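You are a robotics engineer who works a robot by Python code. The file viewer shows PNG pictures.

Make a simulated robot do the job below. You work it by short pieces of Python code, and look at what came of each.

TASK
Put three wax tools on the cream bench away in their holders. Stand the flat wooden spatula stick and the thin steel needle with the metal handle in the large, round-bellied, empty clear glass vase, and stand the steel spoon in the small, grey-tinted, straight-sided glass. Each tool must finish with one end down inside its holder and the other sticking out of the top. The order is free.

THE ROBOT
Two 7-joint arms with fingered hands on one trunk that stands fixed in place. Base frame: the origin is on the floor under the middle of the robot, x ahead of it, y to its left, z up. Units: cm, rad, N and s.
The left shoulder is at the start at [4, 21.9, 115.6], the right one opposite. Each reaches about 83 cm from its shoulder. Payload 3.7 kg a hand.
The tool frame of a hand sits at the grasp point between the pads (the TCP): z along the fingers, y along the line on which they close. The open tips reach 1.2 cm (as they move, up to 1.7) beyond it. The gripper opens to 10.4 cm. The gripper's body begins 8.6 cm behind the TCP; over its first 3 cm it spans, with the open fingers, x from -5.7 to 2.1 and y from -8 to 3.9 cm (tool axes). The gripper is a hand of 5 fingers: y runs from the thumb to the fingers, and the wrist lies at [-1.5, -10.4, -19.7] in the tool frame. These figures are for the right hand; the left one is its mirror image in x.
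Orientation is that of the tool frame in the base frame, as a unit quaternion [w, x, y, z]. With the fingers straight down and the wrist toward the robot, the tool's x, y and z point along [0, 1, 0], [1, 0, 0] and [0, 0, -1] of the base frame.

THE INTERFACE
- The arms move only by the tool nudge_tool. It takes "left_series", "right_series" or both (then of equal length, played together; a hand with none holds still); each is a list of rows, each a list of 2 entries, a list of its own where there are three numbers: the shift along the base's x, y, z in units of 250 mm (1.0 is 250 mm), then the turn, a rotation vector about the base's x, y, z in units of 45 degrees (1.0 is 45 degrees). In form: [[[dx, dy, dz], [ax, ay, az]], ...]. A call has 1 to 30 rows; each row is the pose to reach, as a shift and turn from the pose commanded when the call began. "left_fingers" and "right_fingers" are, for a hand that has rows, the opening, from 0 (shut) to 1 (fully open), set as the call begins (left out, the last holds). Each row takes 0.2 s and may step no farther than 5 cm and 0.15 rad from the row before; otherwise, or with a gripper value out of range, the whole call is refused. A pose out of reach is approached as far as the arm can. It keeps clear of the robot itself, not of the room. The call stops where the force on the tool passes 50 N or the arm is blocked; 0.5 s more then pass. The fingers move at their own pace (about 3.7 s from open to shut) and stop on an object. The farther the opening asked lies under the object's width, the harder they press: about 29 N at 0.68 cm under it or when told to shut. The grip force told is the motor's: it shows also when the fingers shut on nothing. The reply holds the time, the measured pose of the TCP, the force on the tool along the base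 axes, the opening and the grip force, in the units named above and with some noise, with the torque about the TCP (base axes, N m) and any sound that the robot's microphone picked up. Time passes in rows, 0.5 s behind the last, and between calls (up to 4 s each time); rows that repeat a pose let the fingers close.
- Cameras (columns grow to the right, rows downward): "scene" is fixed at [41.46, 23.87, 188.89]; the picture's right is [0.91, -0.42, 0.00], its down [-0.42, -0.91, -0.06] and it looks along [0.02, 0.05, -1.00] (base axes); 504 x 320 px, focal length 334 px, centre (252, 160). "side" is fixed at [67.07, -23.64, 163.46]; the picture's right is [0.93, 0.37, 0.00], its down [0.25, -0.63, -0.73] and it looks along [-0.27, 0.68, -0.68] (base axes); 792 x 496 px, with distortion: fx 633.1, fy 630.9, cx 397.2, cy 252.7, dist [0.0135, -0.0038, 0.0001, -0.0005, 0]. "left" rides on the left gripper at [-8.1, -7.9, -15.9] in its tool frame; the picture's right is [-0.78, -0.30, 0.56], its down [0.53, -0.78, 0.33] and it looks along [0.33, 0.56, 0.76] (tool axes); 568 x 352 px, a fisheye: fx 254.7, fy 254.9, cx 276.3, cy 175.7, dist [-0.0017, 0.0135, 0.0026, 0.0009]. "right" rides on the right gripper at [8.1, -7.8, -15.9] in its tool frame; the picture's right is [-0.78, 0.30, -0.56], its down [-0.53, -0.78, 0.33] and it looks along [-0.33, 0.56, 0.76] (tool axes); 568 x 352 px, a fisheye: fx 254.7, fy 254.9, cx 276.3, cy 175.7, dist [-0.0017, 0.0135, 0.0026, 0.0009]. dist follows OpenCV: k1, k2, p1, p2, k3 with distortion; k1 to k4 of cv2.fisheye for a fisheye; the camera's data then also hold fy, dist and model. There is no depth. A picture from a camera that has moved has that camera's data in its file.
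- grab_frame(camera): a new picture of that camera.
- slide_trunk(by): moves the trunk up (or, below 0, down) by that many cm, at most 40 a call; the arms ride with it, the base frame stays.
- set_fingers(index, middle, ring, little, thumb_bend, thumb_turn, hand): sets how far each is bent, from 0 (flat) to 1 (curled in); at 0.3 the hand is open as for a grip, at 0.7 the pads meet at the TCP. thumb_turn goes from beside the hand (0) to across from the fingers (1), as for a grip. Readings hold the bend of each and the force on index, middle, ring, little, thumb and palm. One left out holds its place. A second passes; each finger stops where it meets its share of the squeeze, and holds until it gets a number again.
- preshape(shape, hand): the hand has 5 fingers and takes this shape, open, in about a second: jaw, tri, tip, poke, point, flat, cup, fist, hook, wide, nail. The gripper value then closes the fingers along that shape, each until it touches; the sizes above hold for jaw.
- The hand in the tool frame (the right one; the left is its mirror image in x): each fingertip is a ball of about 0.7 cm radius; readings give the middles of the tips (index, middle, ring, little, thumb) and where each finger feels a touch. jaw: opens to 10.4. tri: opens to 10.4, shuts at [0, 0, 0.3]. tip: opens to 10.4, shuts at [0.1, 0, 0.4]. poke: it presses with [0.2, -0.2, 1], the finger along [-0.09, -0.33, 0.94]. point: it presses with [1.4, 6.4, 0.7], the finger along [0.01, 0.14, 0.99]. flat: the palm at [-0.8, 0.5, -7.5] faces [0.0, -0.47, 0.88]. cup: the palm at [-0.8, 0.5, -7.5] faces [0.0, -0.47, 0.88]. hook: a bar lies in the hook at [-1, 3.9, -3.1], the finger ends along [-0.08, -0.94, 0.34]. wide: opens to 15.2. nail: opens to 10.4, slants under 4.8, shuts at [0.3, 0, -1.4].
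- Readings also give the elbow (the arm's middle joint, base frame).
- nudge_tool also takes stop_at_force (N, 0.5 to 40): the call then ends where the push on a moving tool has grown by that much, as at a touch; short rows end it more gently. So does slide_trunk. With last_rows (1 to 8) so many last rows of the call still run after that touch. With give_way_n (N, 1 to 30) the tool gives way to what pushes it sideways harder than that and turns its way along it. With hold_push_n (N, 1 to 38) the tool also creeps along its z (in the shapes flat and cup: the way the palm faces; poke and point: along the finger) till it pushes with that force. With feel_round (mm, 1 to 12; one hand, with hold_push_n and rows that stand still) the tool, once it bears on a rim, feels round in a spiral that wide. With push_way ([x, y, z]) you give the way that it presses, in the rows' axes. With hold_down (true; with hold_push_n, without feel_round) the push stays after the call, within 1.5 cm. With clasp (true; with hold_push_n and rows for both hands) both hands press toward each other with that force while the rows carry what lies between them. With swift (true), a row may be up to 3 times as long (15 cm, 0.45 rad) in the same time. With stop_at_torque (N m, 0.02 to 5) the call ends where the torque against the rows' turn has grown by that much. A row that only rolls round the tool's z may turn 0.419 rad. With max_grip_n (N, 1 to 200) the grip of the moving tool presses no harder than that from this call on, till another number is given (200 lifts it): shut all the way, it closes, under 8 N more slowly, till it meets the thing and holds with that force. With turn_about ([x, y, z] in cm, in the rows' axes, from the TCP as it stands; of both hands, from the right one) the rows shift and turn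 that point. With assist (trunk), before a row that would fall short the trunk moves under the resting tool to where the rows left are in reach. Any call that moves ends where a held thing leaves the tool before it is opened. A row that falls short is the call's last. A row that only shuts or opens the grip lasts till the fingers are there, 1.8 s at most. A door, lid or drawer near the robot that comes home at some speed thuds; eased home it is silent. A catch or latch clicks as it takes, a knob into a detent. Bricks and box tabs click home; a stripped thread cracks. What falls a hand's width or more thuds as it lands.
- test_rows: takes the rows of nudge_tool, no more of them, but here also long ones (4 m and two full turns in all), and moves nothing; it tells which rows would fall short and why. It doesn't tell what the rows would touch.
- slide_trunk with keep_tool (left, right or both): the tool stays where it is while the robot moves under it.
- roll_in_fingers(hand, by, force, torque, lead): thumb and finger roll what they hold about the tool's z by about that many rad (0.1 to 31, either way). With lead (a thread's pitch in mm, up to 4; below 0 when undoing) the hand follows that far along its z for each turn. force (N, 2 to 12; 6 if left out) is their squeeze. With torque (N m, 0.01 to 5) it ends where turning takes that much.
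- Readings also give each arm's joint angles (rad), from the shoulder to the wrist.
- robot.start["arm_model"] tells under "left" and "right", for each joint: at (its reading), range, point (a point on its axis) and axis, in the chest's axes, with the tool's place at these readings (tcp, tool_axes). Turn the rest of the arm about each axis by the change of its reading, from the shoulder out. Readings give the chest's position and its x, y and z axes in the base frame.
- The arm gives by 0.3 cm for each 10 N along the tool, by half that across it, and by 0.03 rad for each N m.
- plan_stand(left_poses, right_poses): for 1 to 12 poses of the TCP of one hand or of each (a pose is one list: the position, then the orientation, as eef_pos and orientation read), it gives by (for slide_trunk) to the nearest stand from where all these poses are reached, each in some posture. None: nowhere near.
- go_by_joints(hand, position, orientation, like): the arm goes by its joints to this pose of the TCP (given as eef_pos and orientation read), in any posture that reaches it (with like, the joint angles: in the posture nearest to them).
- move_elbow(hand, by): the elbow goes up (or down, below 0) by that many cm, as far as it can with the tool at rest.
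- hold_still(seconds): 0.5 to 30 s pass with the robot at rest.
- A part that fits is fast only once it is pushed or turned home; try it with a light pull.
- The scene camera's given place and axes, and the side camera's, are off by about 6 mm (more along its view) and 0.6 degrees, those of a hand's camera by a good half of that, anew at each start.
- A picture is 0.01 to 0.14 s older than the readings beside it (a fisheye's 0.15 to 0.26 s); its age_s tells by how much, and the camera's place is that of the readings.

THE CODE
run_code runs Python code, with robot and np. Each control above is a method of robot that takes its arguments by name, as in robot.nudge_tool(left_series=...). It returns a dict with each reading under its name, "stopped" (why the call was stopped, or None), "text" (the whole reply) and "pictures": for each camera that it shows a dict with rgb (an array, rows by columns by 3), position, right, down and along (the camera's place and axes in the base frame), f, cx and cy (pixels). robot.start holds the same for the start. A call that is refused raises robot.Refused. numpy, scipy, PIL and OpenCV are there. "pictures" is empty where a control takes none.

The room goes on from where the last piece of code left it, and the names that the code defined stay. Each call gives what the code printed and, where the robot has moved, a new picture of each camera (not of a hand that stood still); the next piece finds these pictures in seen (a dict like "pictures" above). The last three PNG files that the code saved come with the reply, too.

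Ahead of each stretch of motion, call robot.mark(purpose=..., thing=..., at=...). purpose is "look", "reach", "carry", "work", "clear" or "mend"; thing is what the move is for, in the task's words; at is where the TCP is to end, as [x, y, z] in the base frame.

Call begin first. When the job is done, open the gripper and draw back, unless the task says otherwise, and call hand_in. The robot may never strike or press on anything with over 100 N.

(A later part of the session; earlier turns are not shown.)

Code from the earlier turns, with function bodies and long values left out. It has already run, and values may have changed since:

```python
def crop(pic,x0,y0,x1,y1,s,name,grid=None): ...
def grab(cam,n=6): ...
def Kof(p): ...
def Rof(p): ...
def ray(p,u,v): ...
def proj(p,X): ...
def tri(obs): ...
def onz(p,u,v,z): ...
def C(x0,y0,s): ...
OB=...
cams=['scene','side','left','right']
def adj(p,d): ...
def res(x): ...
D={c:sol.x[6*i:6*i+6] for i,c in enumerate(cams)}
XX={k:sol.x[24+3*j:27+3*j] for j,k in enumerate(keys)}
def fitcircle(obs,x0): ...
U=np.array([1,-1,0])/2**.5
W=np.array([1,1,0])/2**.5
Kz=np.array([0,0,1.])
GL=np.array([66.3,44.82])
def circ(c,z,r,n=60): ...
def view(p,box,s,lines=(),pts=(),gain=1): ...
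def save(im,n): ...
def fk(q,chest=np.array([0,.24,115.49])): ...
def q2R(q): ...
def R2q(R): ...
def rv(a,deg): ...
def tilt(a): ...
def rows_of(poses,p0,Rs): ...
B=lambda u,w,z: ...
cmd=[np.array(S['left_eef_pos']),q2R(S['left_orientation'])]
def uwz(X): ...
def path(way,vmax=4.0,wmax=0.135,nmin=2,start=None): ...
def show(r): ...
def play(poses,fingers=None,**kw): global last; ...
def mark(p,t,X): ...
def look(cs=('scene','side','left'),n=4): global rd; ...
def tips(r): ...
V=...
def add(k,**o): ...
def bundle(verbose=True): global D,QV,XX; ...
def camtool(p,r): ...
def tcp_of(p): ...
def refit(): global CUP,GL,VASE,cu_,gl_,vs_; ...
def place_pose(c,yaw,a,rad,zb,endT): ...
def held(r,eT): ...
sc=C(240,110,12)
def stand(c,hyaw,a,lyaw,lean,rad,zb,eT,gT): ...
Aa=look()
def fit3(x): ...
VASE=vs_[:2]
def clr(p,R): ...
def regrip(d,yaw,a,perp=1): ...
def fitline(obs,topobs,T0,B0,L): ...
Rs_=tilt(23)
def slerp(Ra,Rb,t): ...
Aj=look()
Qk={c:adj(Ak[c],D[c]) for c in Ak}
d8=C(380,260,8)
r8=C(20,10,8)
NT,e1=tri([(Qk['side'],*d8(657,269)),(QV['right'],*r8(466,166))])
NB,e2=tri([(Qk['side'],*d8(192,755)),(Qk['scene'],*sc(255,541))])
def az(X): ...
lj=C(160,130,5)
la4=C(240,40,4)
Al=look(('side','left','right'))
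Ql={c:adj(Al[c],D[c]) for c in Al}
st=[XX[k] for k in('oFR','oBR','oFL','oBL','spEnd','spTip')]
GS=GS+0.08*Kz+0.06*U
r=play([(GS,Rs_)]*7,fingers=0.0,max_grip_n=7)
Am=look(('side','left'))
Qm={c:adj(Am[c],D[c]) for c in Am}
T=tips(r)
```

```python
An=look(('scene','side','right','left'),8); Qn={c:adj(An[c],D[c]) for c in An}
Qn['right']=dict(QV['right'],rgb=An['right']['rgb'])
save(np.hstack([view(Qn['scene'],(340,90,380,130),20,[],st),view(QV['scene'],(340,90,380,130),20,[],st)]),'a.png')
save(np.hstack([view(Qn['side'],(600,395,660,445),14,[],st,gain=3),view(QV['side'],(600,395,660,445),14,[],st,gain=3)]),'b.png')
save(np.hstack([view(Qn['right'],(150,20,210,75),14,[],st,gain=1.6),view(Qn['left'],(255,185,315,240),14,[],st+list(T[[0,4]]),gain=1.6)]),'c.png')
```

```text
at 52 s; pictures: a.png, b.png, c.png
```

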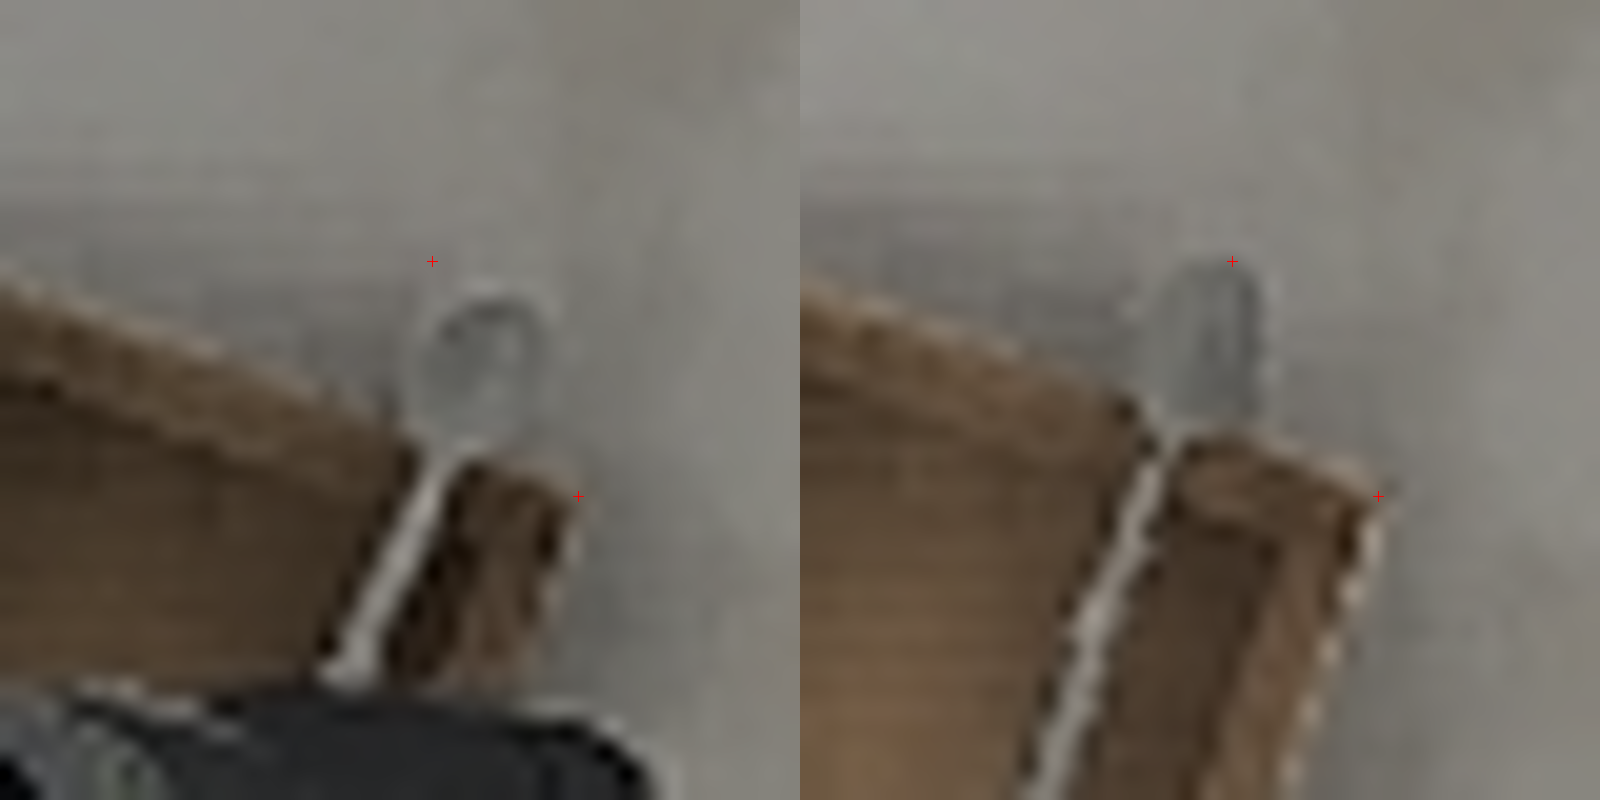

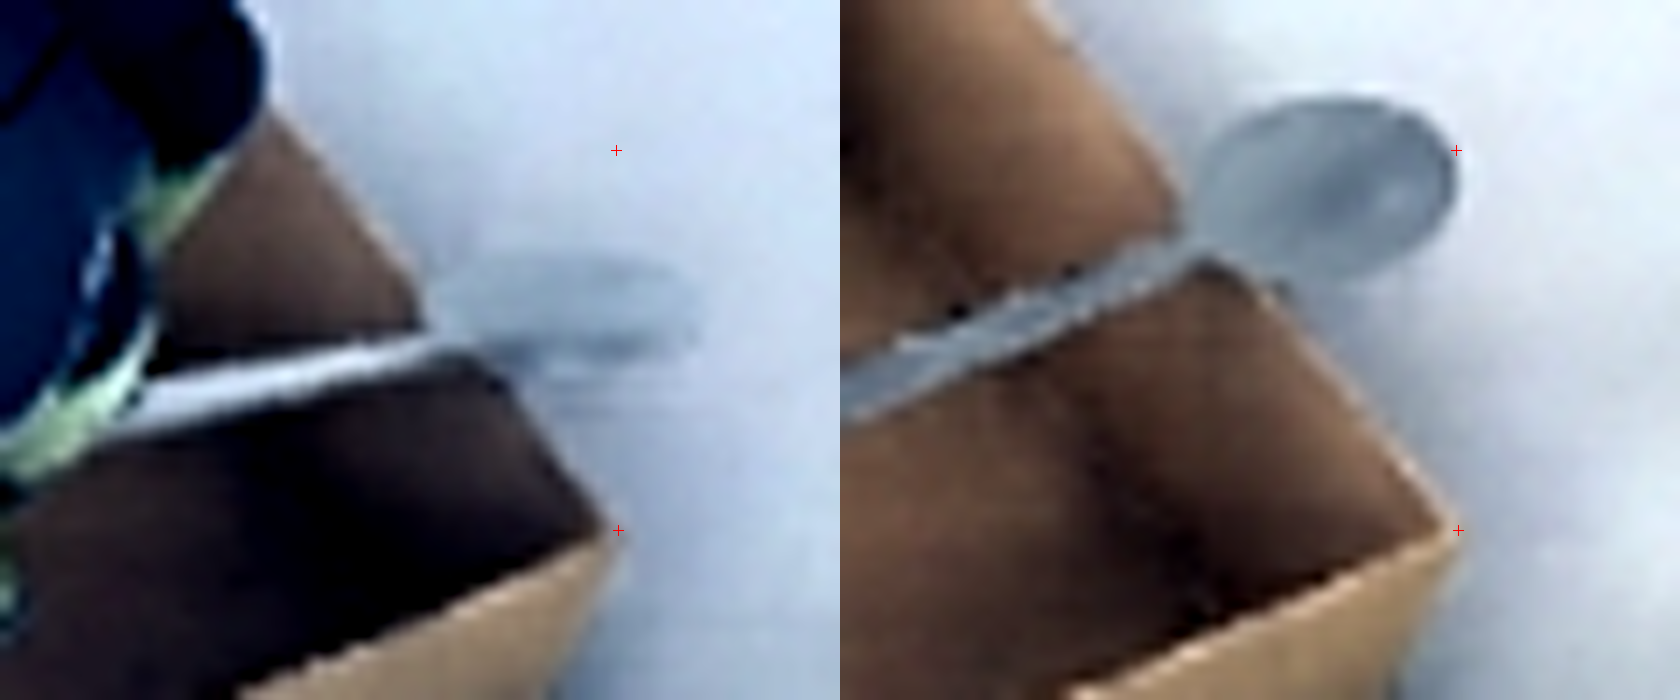

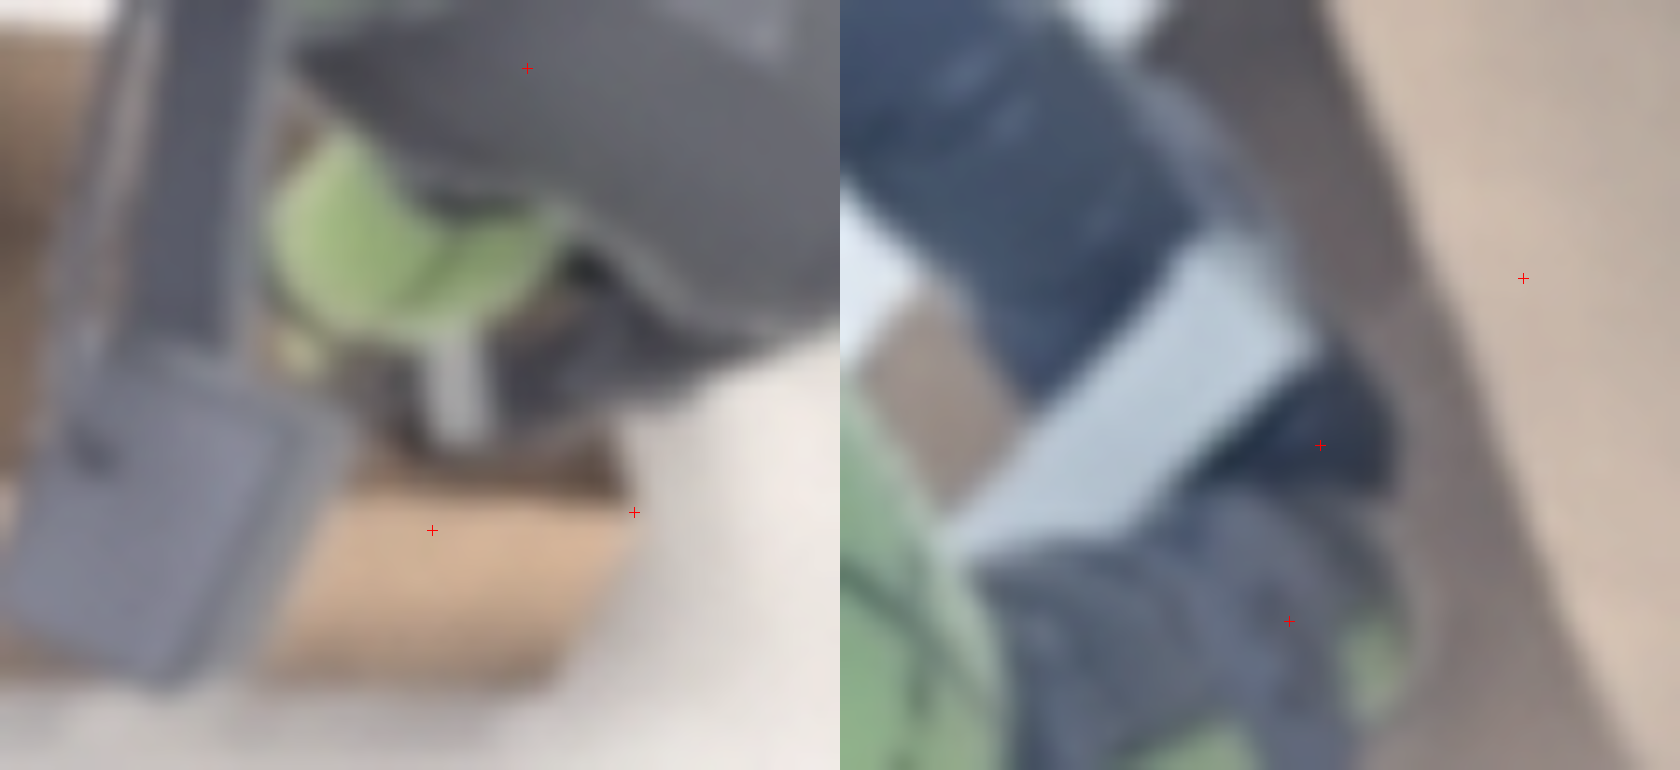

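```python
Xs,e_=tri([(Qn['scene'],*C(340,90,20)(512,298)),(Qn['side'],*C(600,395,14)(708,297))]); print('bowl tip',uwz(Xs),e_)
o,v=ray(Qn['left'],*C(255,185,14)(1270-840,283))
for t in np.arange(15.5,19,0.5):
    X=o+t*v; print(t,uwz(X),round(np.linalg.norm(X-Xs),2),(proj(Qn['right'],X)[0]-[150,20]+.5)*14)
print(np.linalg.norm(XX['spEnd']-XX['spTip']))
print([uwz(onz(Qn['side'],*C(600,395,14)(*a),94.1)) for a in [(440,340),(1195-840,245)]])
```

```text
bowl tip [36.33 77.38 93.66] [0.01, 0.01]
15.5 [34.05 63.46 96.6 ] 14.4 [446.48 451.61]
16.0 [34.28 63.79 96.29] 13.99 [451.91 450.53]
16.5 [34.5  64.12 95.99] 13.58 [457.22 449.47]
17.0 [34.73 64.45 95.69] 13.19 [462.44 448.43]
17.5 [34.96 64.77 95.39] 12.79 [467.55 447.42]
18.0 [35.19 65.1  95.09] 12.41 [472.56 446.43]
18.5 [35.41 65.43 94.78] 12.04 [477.47 445.46]
12.909223398638225
[array([35.91, 74.61, 94.1 ]), array([34.82, 74.54, 94.1 ])]
at 52 s; pictures: none, as the robot has not moved
```

```python
Rs2=rv(W,-5)*Rs_; print(uwz(Rs2.as_matrix().T))
assert Rs2.apply([0,1,0])[2]>0
GS2=B(34.98,67.05,94.38)
mark('mend','steel spoon',GS2)
r=play([(GS-0.1*W,Rs_),(GS-0.1*W,Rs_),((GS+GS2)/2,slerp(Rs_,Rs2,.5)),(GS2,Rs2)],fingers=0.18)
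Ao=look(('side','left','right','scene')); Qo={c:adj(Ao[c],D[c]) for c in Ao}; T=tips(r); print(uwz(T[[0,4]]),uwz(tcp_of(Ao['left'])[0]),uwz(r['left_elbow']))
Qo['right']=dict(QV['right'],rgb=Ao['right']['rgb'])
save(view(Qo['left'],(220,150,400,320),6,[],list(T[[0,4]])+st),'a.png')
save(view(Qo['side'],(520,360,670,490),7,[],st),'b.png')
save(view(Qo['right'],(150,20,210,75),14,[],st+list(T[[0,4]]),gain=1.6),'c.png')
```

```text
[[-0.03  0.92  0.39]
 [ 1.   -0.    0.09]
 [ 0.08  0.39 -0.92]]
t 54.3 stopped None
uwz [34.89 66.81 94.47] cmd [34.98 67.05 94.38] rot err deg [-0.07 -0.35 -0.01]
  left_eef_pos [71.91, 22.57, 94.47]
  left_force [0.3, -0.3, 0.2]
  left_ft_torque [-0.06, -0.03, -0.01]
  left_opening 1.87
  left_grasp_force 0.0
  left_shape tip
  left_bend [0.63, 0.93, 0.95, 0.96, 0.63, 1.0]
  left_finger forces [0.0, 0.1, 0.0, 0.1, 0.0, 0.1]
  left_fingertips [[-0.16, 1.65, 0.33], [0.84, -0.42, -4.73], [2.51, -0.7, -5.51], [3.62, -0.77, -6.2], [-0.01, -1.81, 0.34]]
  left_joint angles [1.264, 0.525, -1.037, 1.044, 1.087, -0.918, -0.483]
  left_elbow [31.14, 36.26, 108.41]
  chest position [0.39, 0.11, 115.62]
extra {"left joints allow a turn about the tool's z of": [0.524, -2.094]}
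[[36.57 66.79 94.26]
 [33.12 66.93 93.99]] [35.03 66.86 94.42] [ -3.62  47.66 108.41]
at 54 s; pictures: scene, left, side, a.png, b.png, c.png
```

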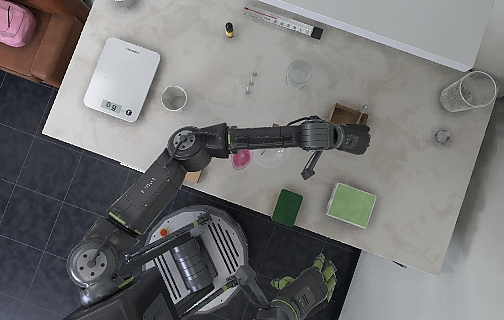

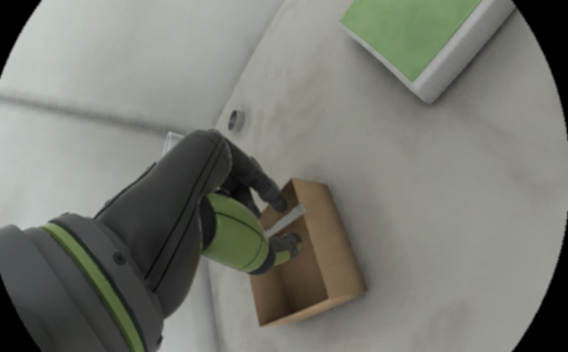

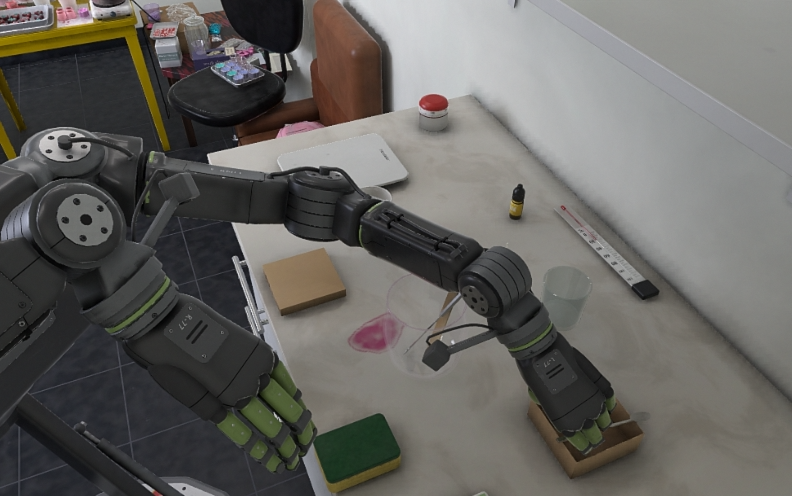

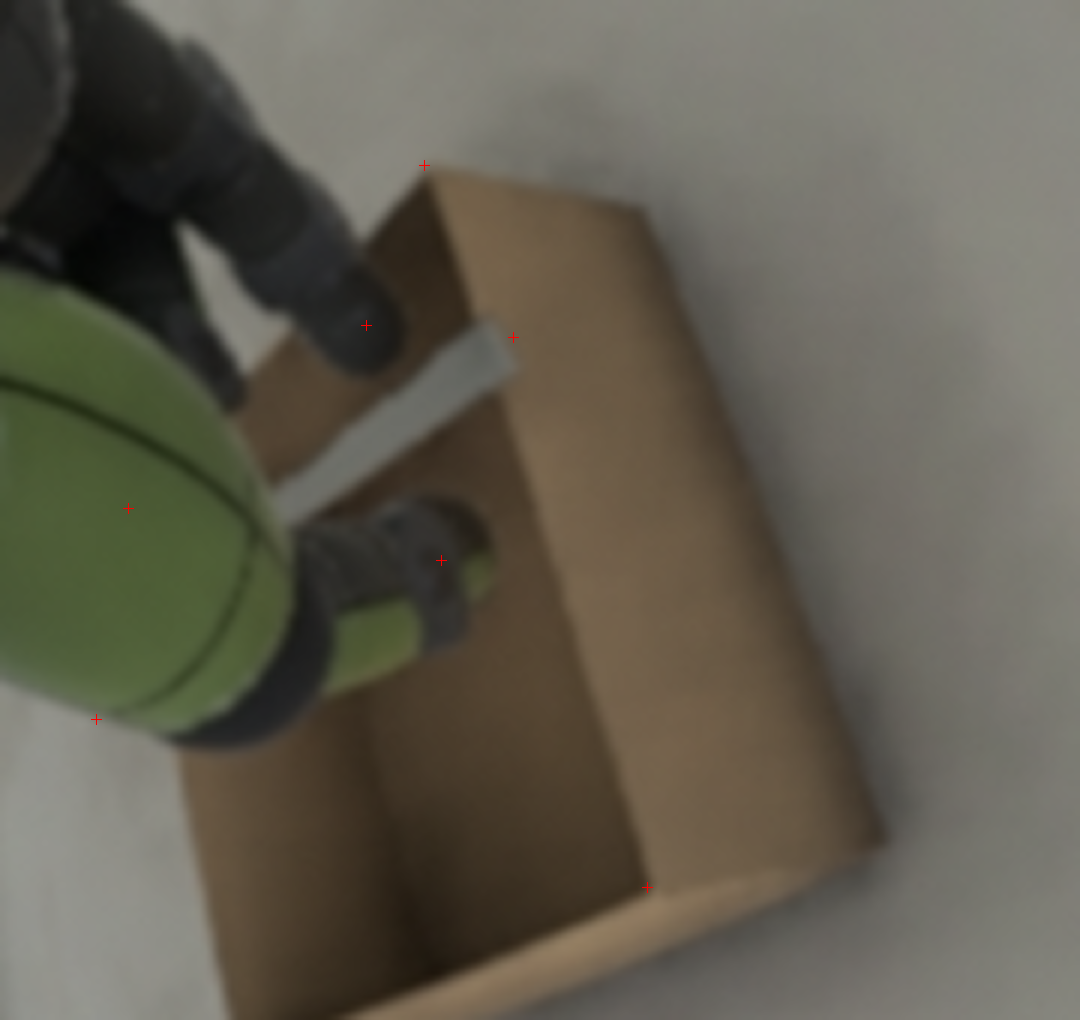

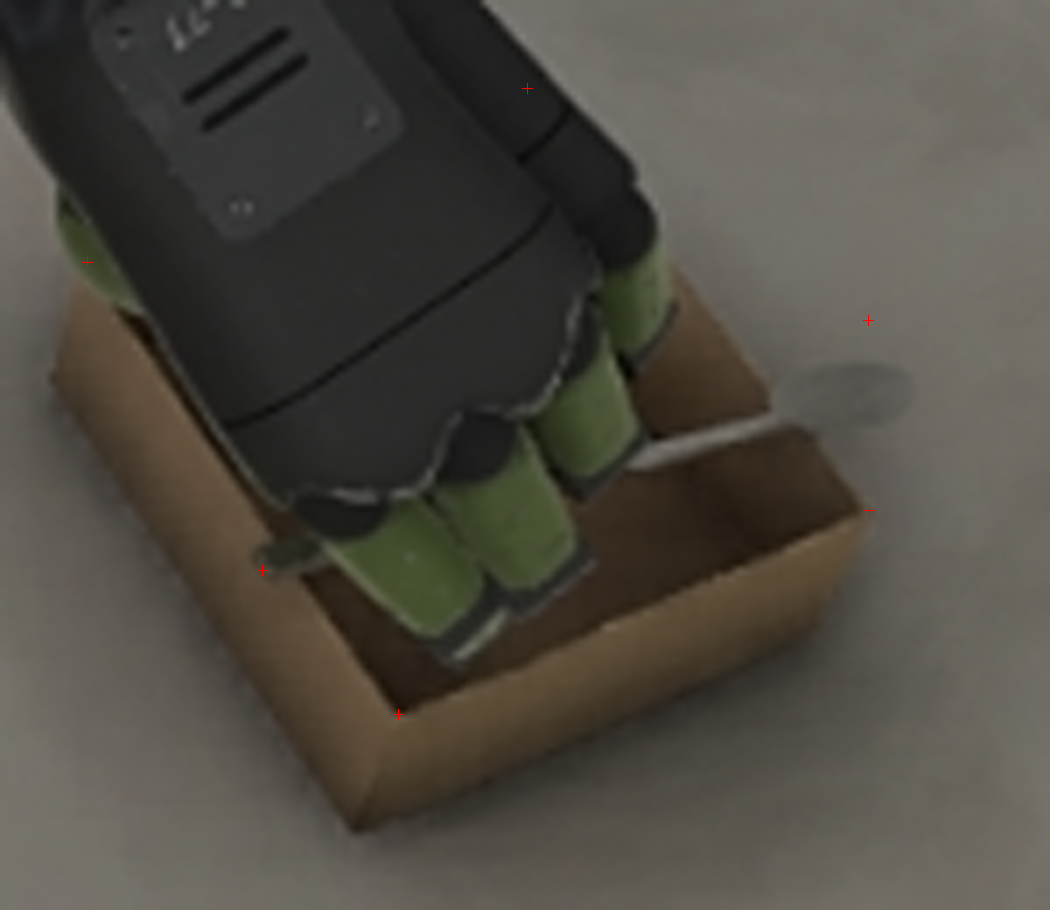

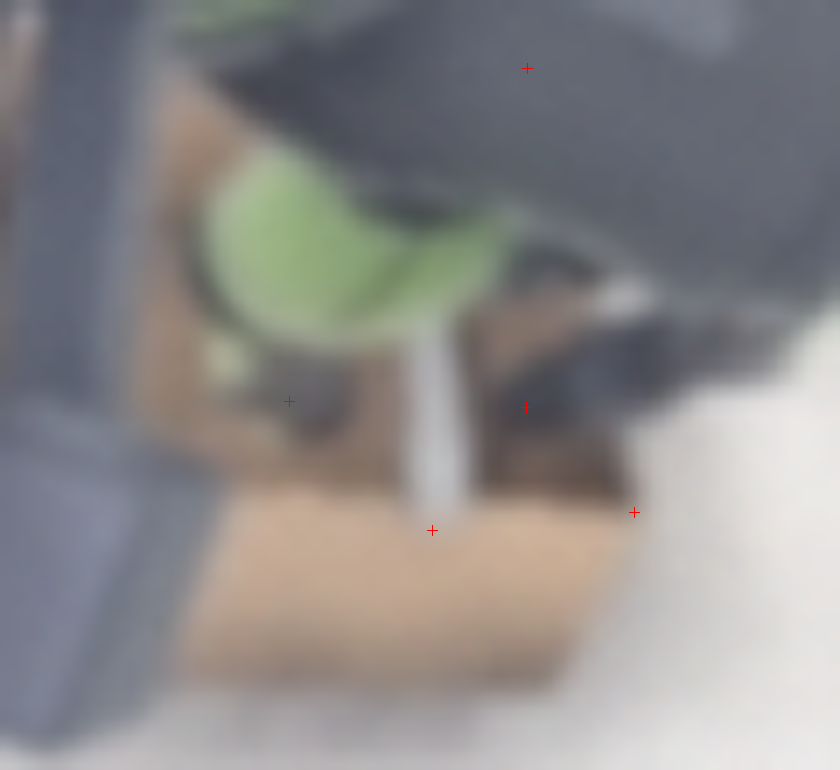

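```python
GS3=GS2+B(0.16,0,0.2)
mark('reach','steel spoon',GS3)
r=play([(GS3,Rs2)]*6,fingers=0.0,max_grip_n=4)
Ap=look(('side','left','right','scene')); Qp={c:adj(Ap[c],D[c]) for c in Ap}; T=tips(r); print(uwz(T[[0,4]]),uwz(tcp_of(Ap['left'])[0]))
Qp['right']=dict(QV['right'],rgb=Ap['right']['rgb'])
save(np.hstack([view(Qp['right'],(150,20,210,75),14,[],st,gain=1.6),view(Qp['left'],(255,190,315,245),14,[],st,gain=1.6)]),'a.png')
save(np.hstack([view(Qp['side'],(520,360,670,490),7,[],st),view(Qp['scene'],(320,85,385,150),14,[],st)]),'b.png')
```

```text
t 55.9 stopped None
uwz [35.26 66.95 94.75] cmd [35.14 67.05 94.58] rot err deg [-0.07 -0.35 -0.01]
  left_eef_pos [72.27, 22.41, 94.75]
  left_force [0.3, -0.2, -0.2]
  left_mean force [0.39, -0.23, 0.51]
  left_ft_torque [0.03, -0.03, 0.0]
  left_opening 0.18
  left_grasp_force 4.1
  left_shape tip
  left_bend [0.67, 0.97, 0.99, 1.0, 0.7, 1.0]
  left_finger forces [4.2, 0.1, 0.1, 0.0, 4.1, 0.0]
  left_fingertips [[-0.07, 0.87, 0.39], [0.96, -0.39, -5.35], [2.44, -0.64, -6.13], [3.61, -0.74, -6.78], [0.0, -0.9, 0.32]]
  left_touch [[-0.16, 0.46, 0.52], None, None, None, [-0.1, -0.28, 0.46]]
  left_joint angles [1.271, 0.517, -1.037, 1.03, 1.089, -0.92, -0.489]
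  left_elbow [31.32, 36.22, 108.13]
  chest position [0.4, 0.1, 115.62]
extra {'left_mean force': [0.39, -0.23, 0.51], 'left_touch': [[-0.16, 0.46, 0.52], None, None, None, [-0.1, -0.28, 0.46]], 'right_mean force': [-0.31, -0.27, -0.01], "left joints allow a turn about the tool's z of": [0.524, -2.094]}
[[36.16 67.04 94.45]
 [34.39 67.08 94.37]] [35.34 66.81 94.6 ]
at 56 s; pictures: scene, left, side, a.png, b.png
```

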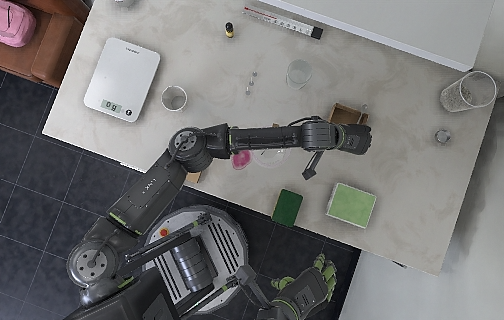

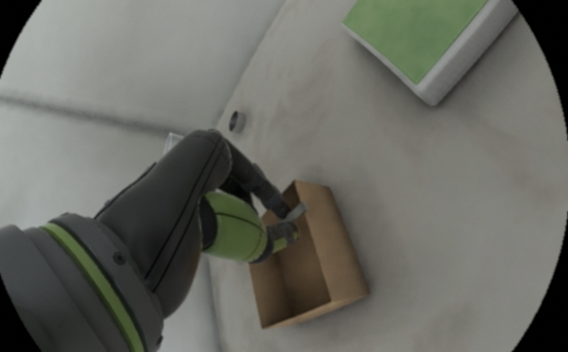

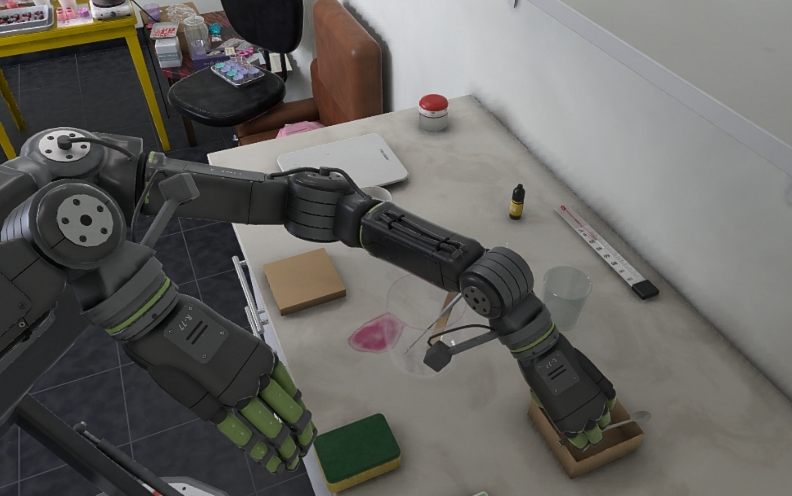

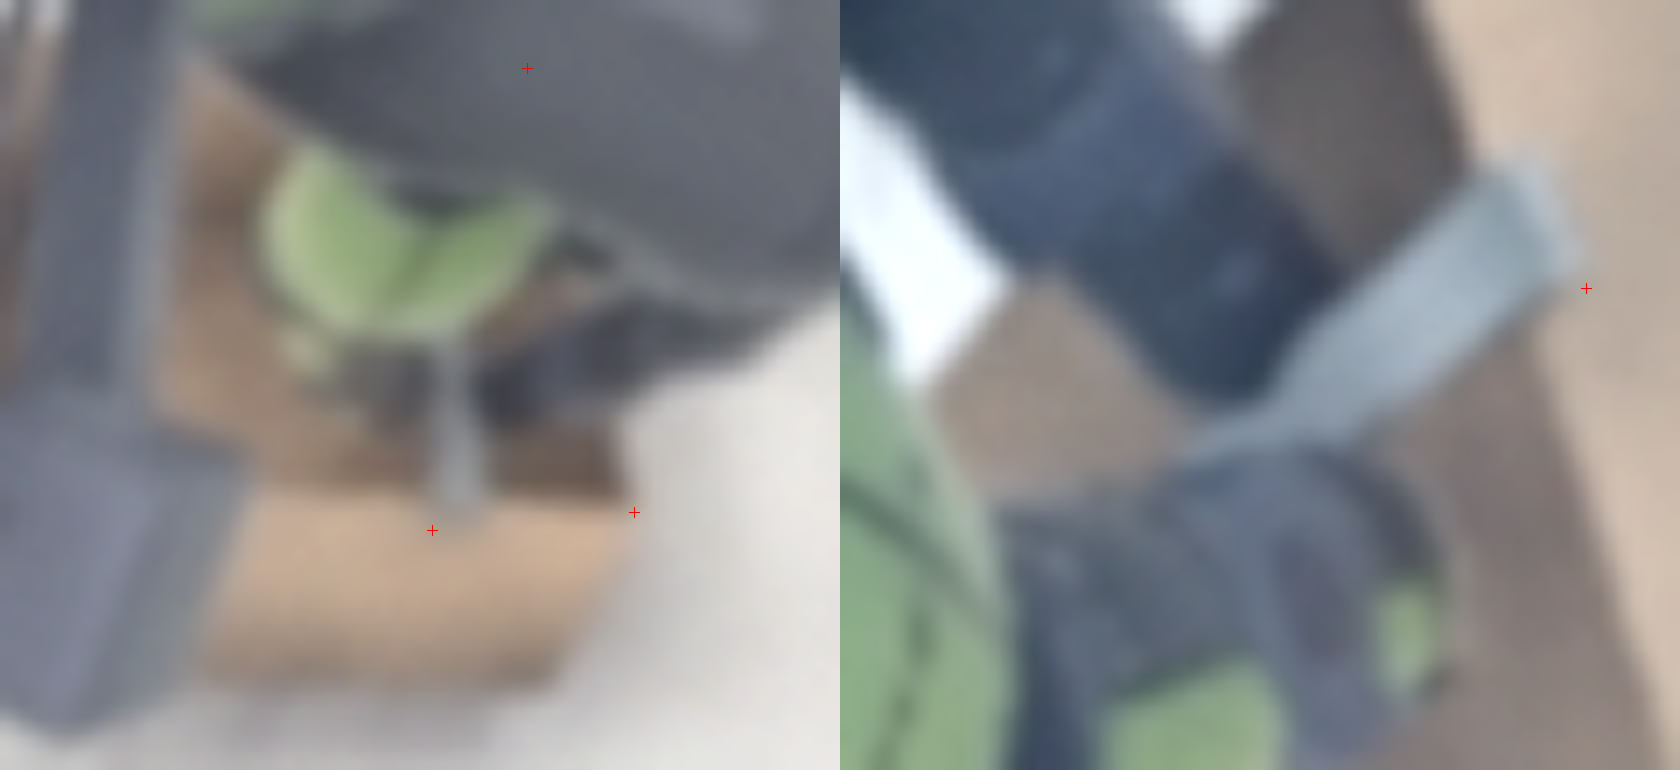

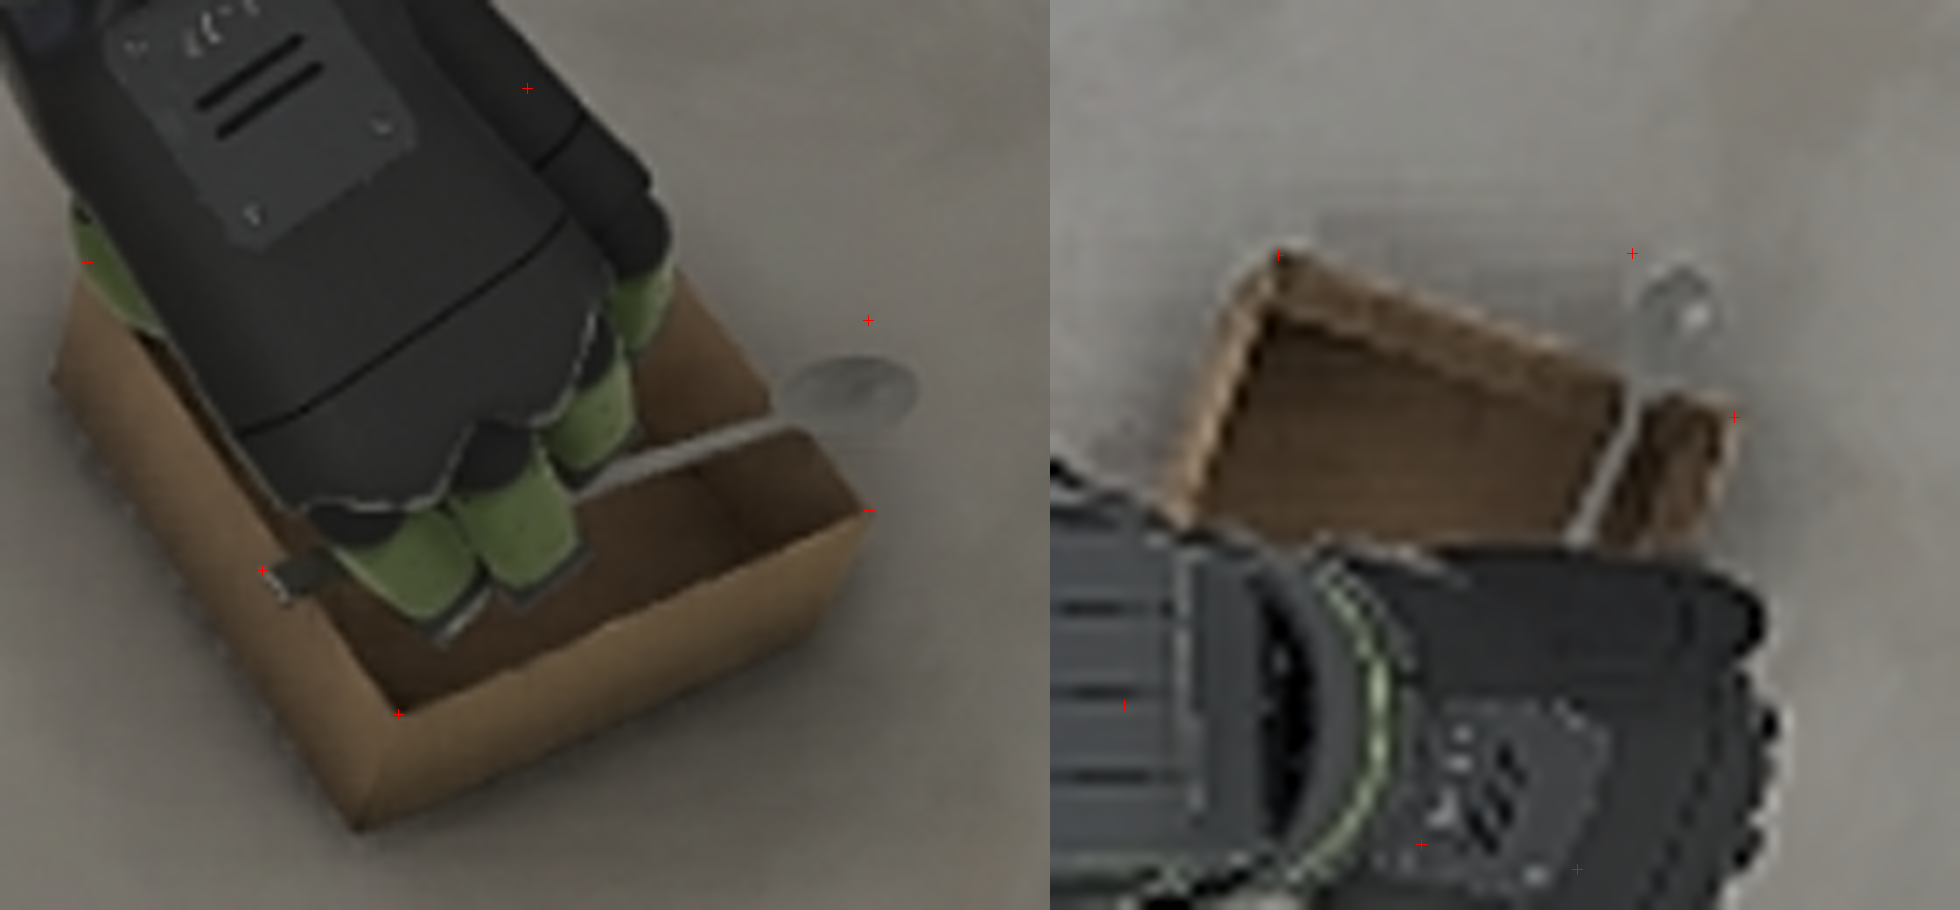

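```python
X,e_=tri([(Qp['side'],*C(520,360,7)(917,381)),(Qp['scene'],*C(320,85,14)(1693-1050,268))]); print(uwz(X),e_)
pm=B(35.28,66.9,94.7); Rm=q2R(r['left_orientation']); sE=Rm.inv().apply(X-pm); sG=np.array([-0.12,0.05,0.5]); print(sE,np.linalg.norm(sE-sG))
fs=stand(GL,80,-50,-100,17,-1.0,90.9,sE,sG)
mark('carry','steel spoon',fs[0])
r=play([(GS3+h*Kz,Rs2) for h in (0.4,1.1,1.9,2.5)])
Aq=look(('side','left','scene')); Qq={c:adj(Aq[c],D[c]) for c in Aq}; E=held(r,sE)
save(np.hstack([view(Qq['side'],(520,350,670,480),7,[],[E]),view(Qq['scene'],(320,85,385,150),14,[],[E])]),'b.png')
save(view(Qq['left'],(255,190,315,245),14,gain=1.6),'a.png')
```

```text
[36.26 77.48 93.91] [0.04, 0.04]
[9.38 0.9  4.98] 10.539255069407682
t 56.9 stopped stopped in row 4 (left hand): the held thing left the tool; the commanded pose is now the measured one
uwz [35.26 66.91 96.94] cmd [35.26 66.91 96.94] rot err deg [0. 0. 0.]
  left_eef_pos [72.25, 22.38, 96.94]
  left_force [-0.3, 0.8, 0.5]
  left_ft_torque [0.0, 0.0, -0.03]
  left_opening 0.15
  left_grasp_force 3.6
  left_shape tip
  left_bend [0.7, 0.98, 1.0, 1.0, 0.7, 1.0]
  left_finger forces [0.0, 0.0, 0.0, 0.0, 0.0, 0.0]
  left_fingertips [[-0.11, 0.63, 0.3], [0.91, -0.42, -5.51], [2.48, -0.54, -6.24], [3.71, -0.7, -6.79], [-0.1, -0.64, 0.33]]
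  left_joint angles [1.306, 0.517, -1.026, 1.035, 1.096, -0.962, -0.487]
  left_elbow [31.66, 36.04, 109.32]
  chest position [0.39, 0.09, 115.62]
extra {"left joints allow a turn about the tool's z of": [0.524, -2.094], 'stopped in row 4 (left hand)': 'the held thing left the tool; the commanded pose is now the measured one'}
at 57 s; pictures: scene, left, side, b.png, a.png
```

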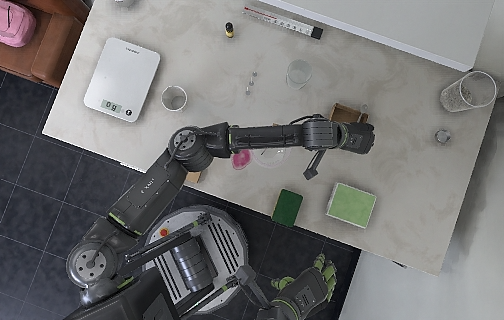

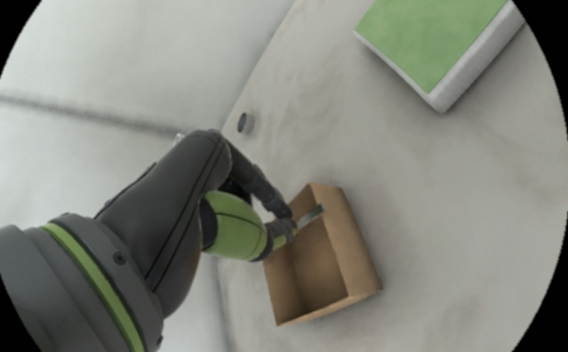

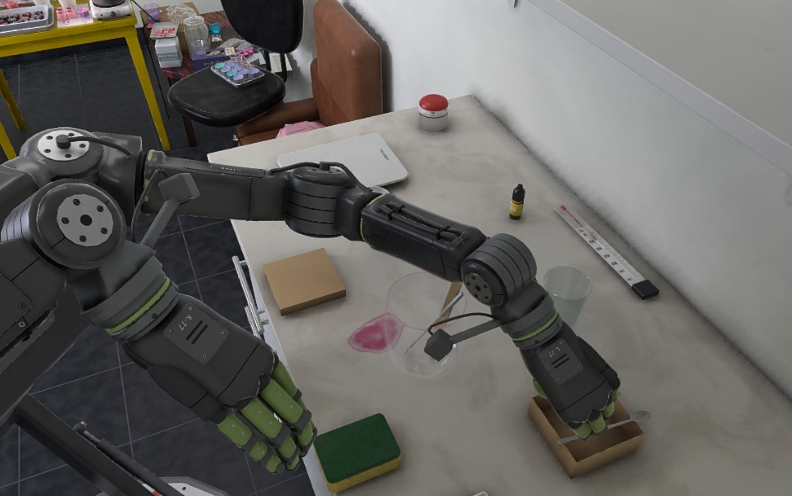

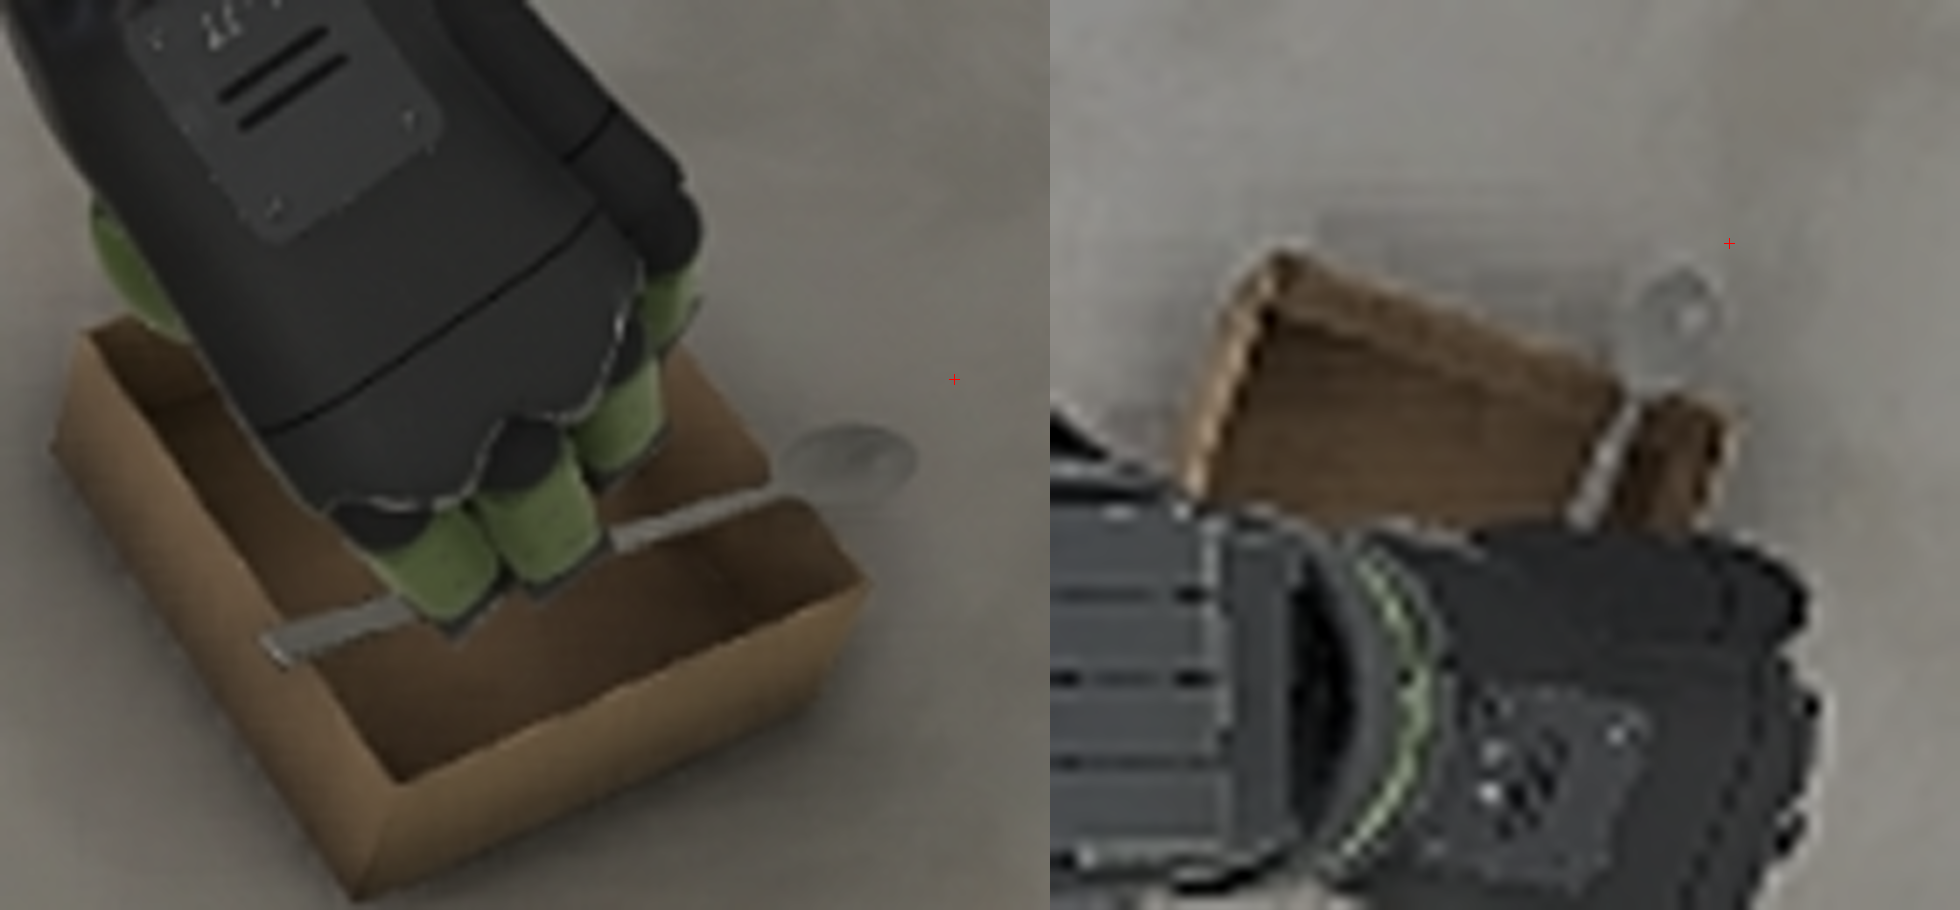

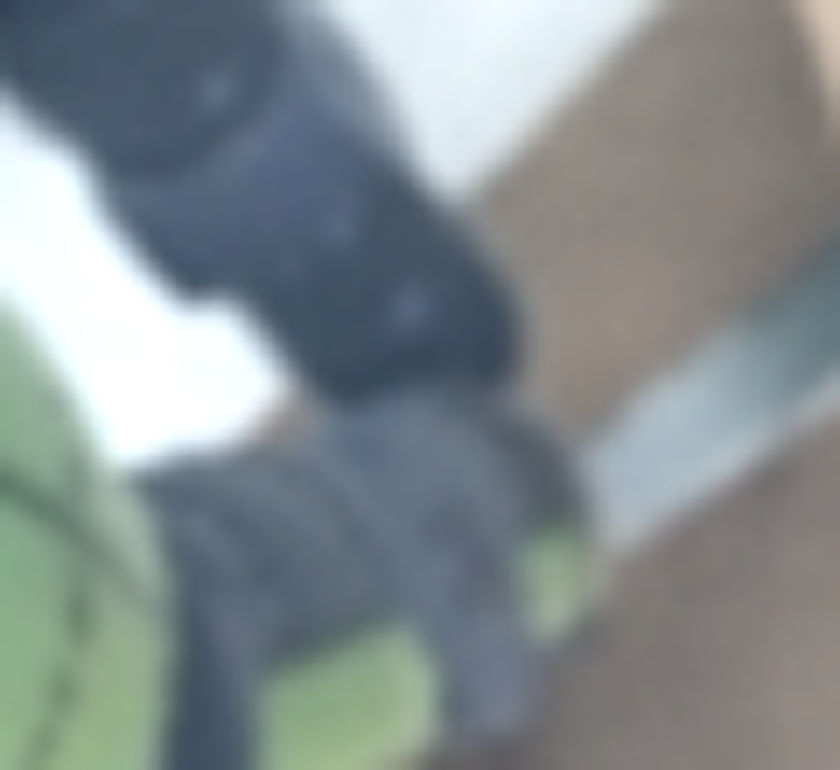

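```python
def fkp(q,ch): return fk(q,np.array(ch))[0]
print('try1',uwz(fkp([1.299,0.468,-1.035,0.953,1.072,-1.002,-0.527],[0.41,0.09,115.63])),'open2',uwz(fkp([1.264,0.525,-1.037,1.044,1.087,-0.918,-0.483],[0.39,0.11,115.62])),'try2',uwz(fkp([1.271,0.517,-1.037,1.03,1.089,-0.92,-0.489],[0.4,0.1,115.62])),'now',uwz(fkp(r['left_joint angles'],r['chest position'])))
dq=C(520,350,7)
print([uwz(onz(Qq['side'],*dq(*a),94.1)) for a in [(274,650),(400,611),(620,540),(770,496)]])
cmd[1]=Rs2
GS4=B(35.4,67.75,94.4)
mark('mend','steel spoon',GS4)
r=play([(cmd[0]+B(.07,.4,0),Rs2),(GS4+2.2*Kz,Rs2),(GS4+1.5*Kz,Rs2),(GS4+.7*Kz,Rs2),(GS4+.2*Kz,Rs2),(GS4,Rs2)],fingers=0.15)
Ar=look(('side','left','right')); Qr={c:adj(Ar[c],D[c]) for c in Ar}; T=tips(r); print(uwz(T[[0,4]]),uwz(tcp_of(Ar['left'])[0]),uwz(fkp(r['left_joint angles'],r['chest position'])))
Qr['right']=dict(QV['right'],rgb=Ar['right']['rgb'])
save(np.hstack([view(Qr['right'],(150,20,210,75),14,[],st,gain=1.6),view(Qr['left'],(255,190,315,245),14,[],st,gain=1.6)]),'a.png')
save(np.hstack([view(Qp['left'],(235,170,385,335),6),view(Qr['left'],(235,170,385,335),6)]),'b.png')
```

```text
try1 [35.02 67.01 94.6 ] open2 [35.14 66.76 94.85] try2 [35.34 66.87 95.04] now [35.36 66.87 97.29]
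[array([35.07, 64.49, 94.1 ]), array([35.31, 66.93, 94.1 ]), array([35.69, 71.31, 94.1 ]), array([36.03, 74.3 , 94.1 ])]
t 58.5 stopped None
uwz [35.38 67.75 94.28] cmd [35.4  67.75 94.4 ] rot err deg [-0.07 -0.35 -0.01]
  left_eef_pos [72.93, 22.89, 94.28]
  left_force [1.1, 0.0, -0.1]
  left_ft_torque [0.0, -0.02, 0.0]
  left_opening 1.38
  left_grasp_force 0.1
  left_shape tip
  left_bend [0.64, 0.93, 0.95, 0.96, 0.65, 1.0]
  left_finger forces [0.0, 0.0, 0.1, 0.0, 0.0, 0.0]
  left_fingertips [[-0.12, 1.43, 0.41], [0.8, -0.41, -4.69], [2.54, -0.71, -5.62], [3.6, -0.77, -6.22], [-0.01, -1.5, 0.29]]
  left_joint angles [1.274, 0.492, -1.019, 0.965, 1.103, -0.909, -0.543]
  left_elbow [31.91, 35.55, 108.17]
  chest position [0.39, 0.1, 115.62]
extra {"left joints allow a turn about the tool's z of": [0.524, -2.094]}
[[36.85 67.81 93.99]
 [33.92 67.86 93.87]] [35.45 67.86 94.24] [35.59 67.73 94.78]
at 58 s; pictures: scene, left, side, a.png, b.png
```

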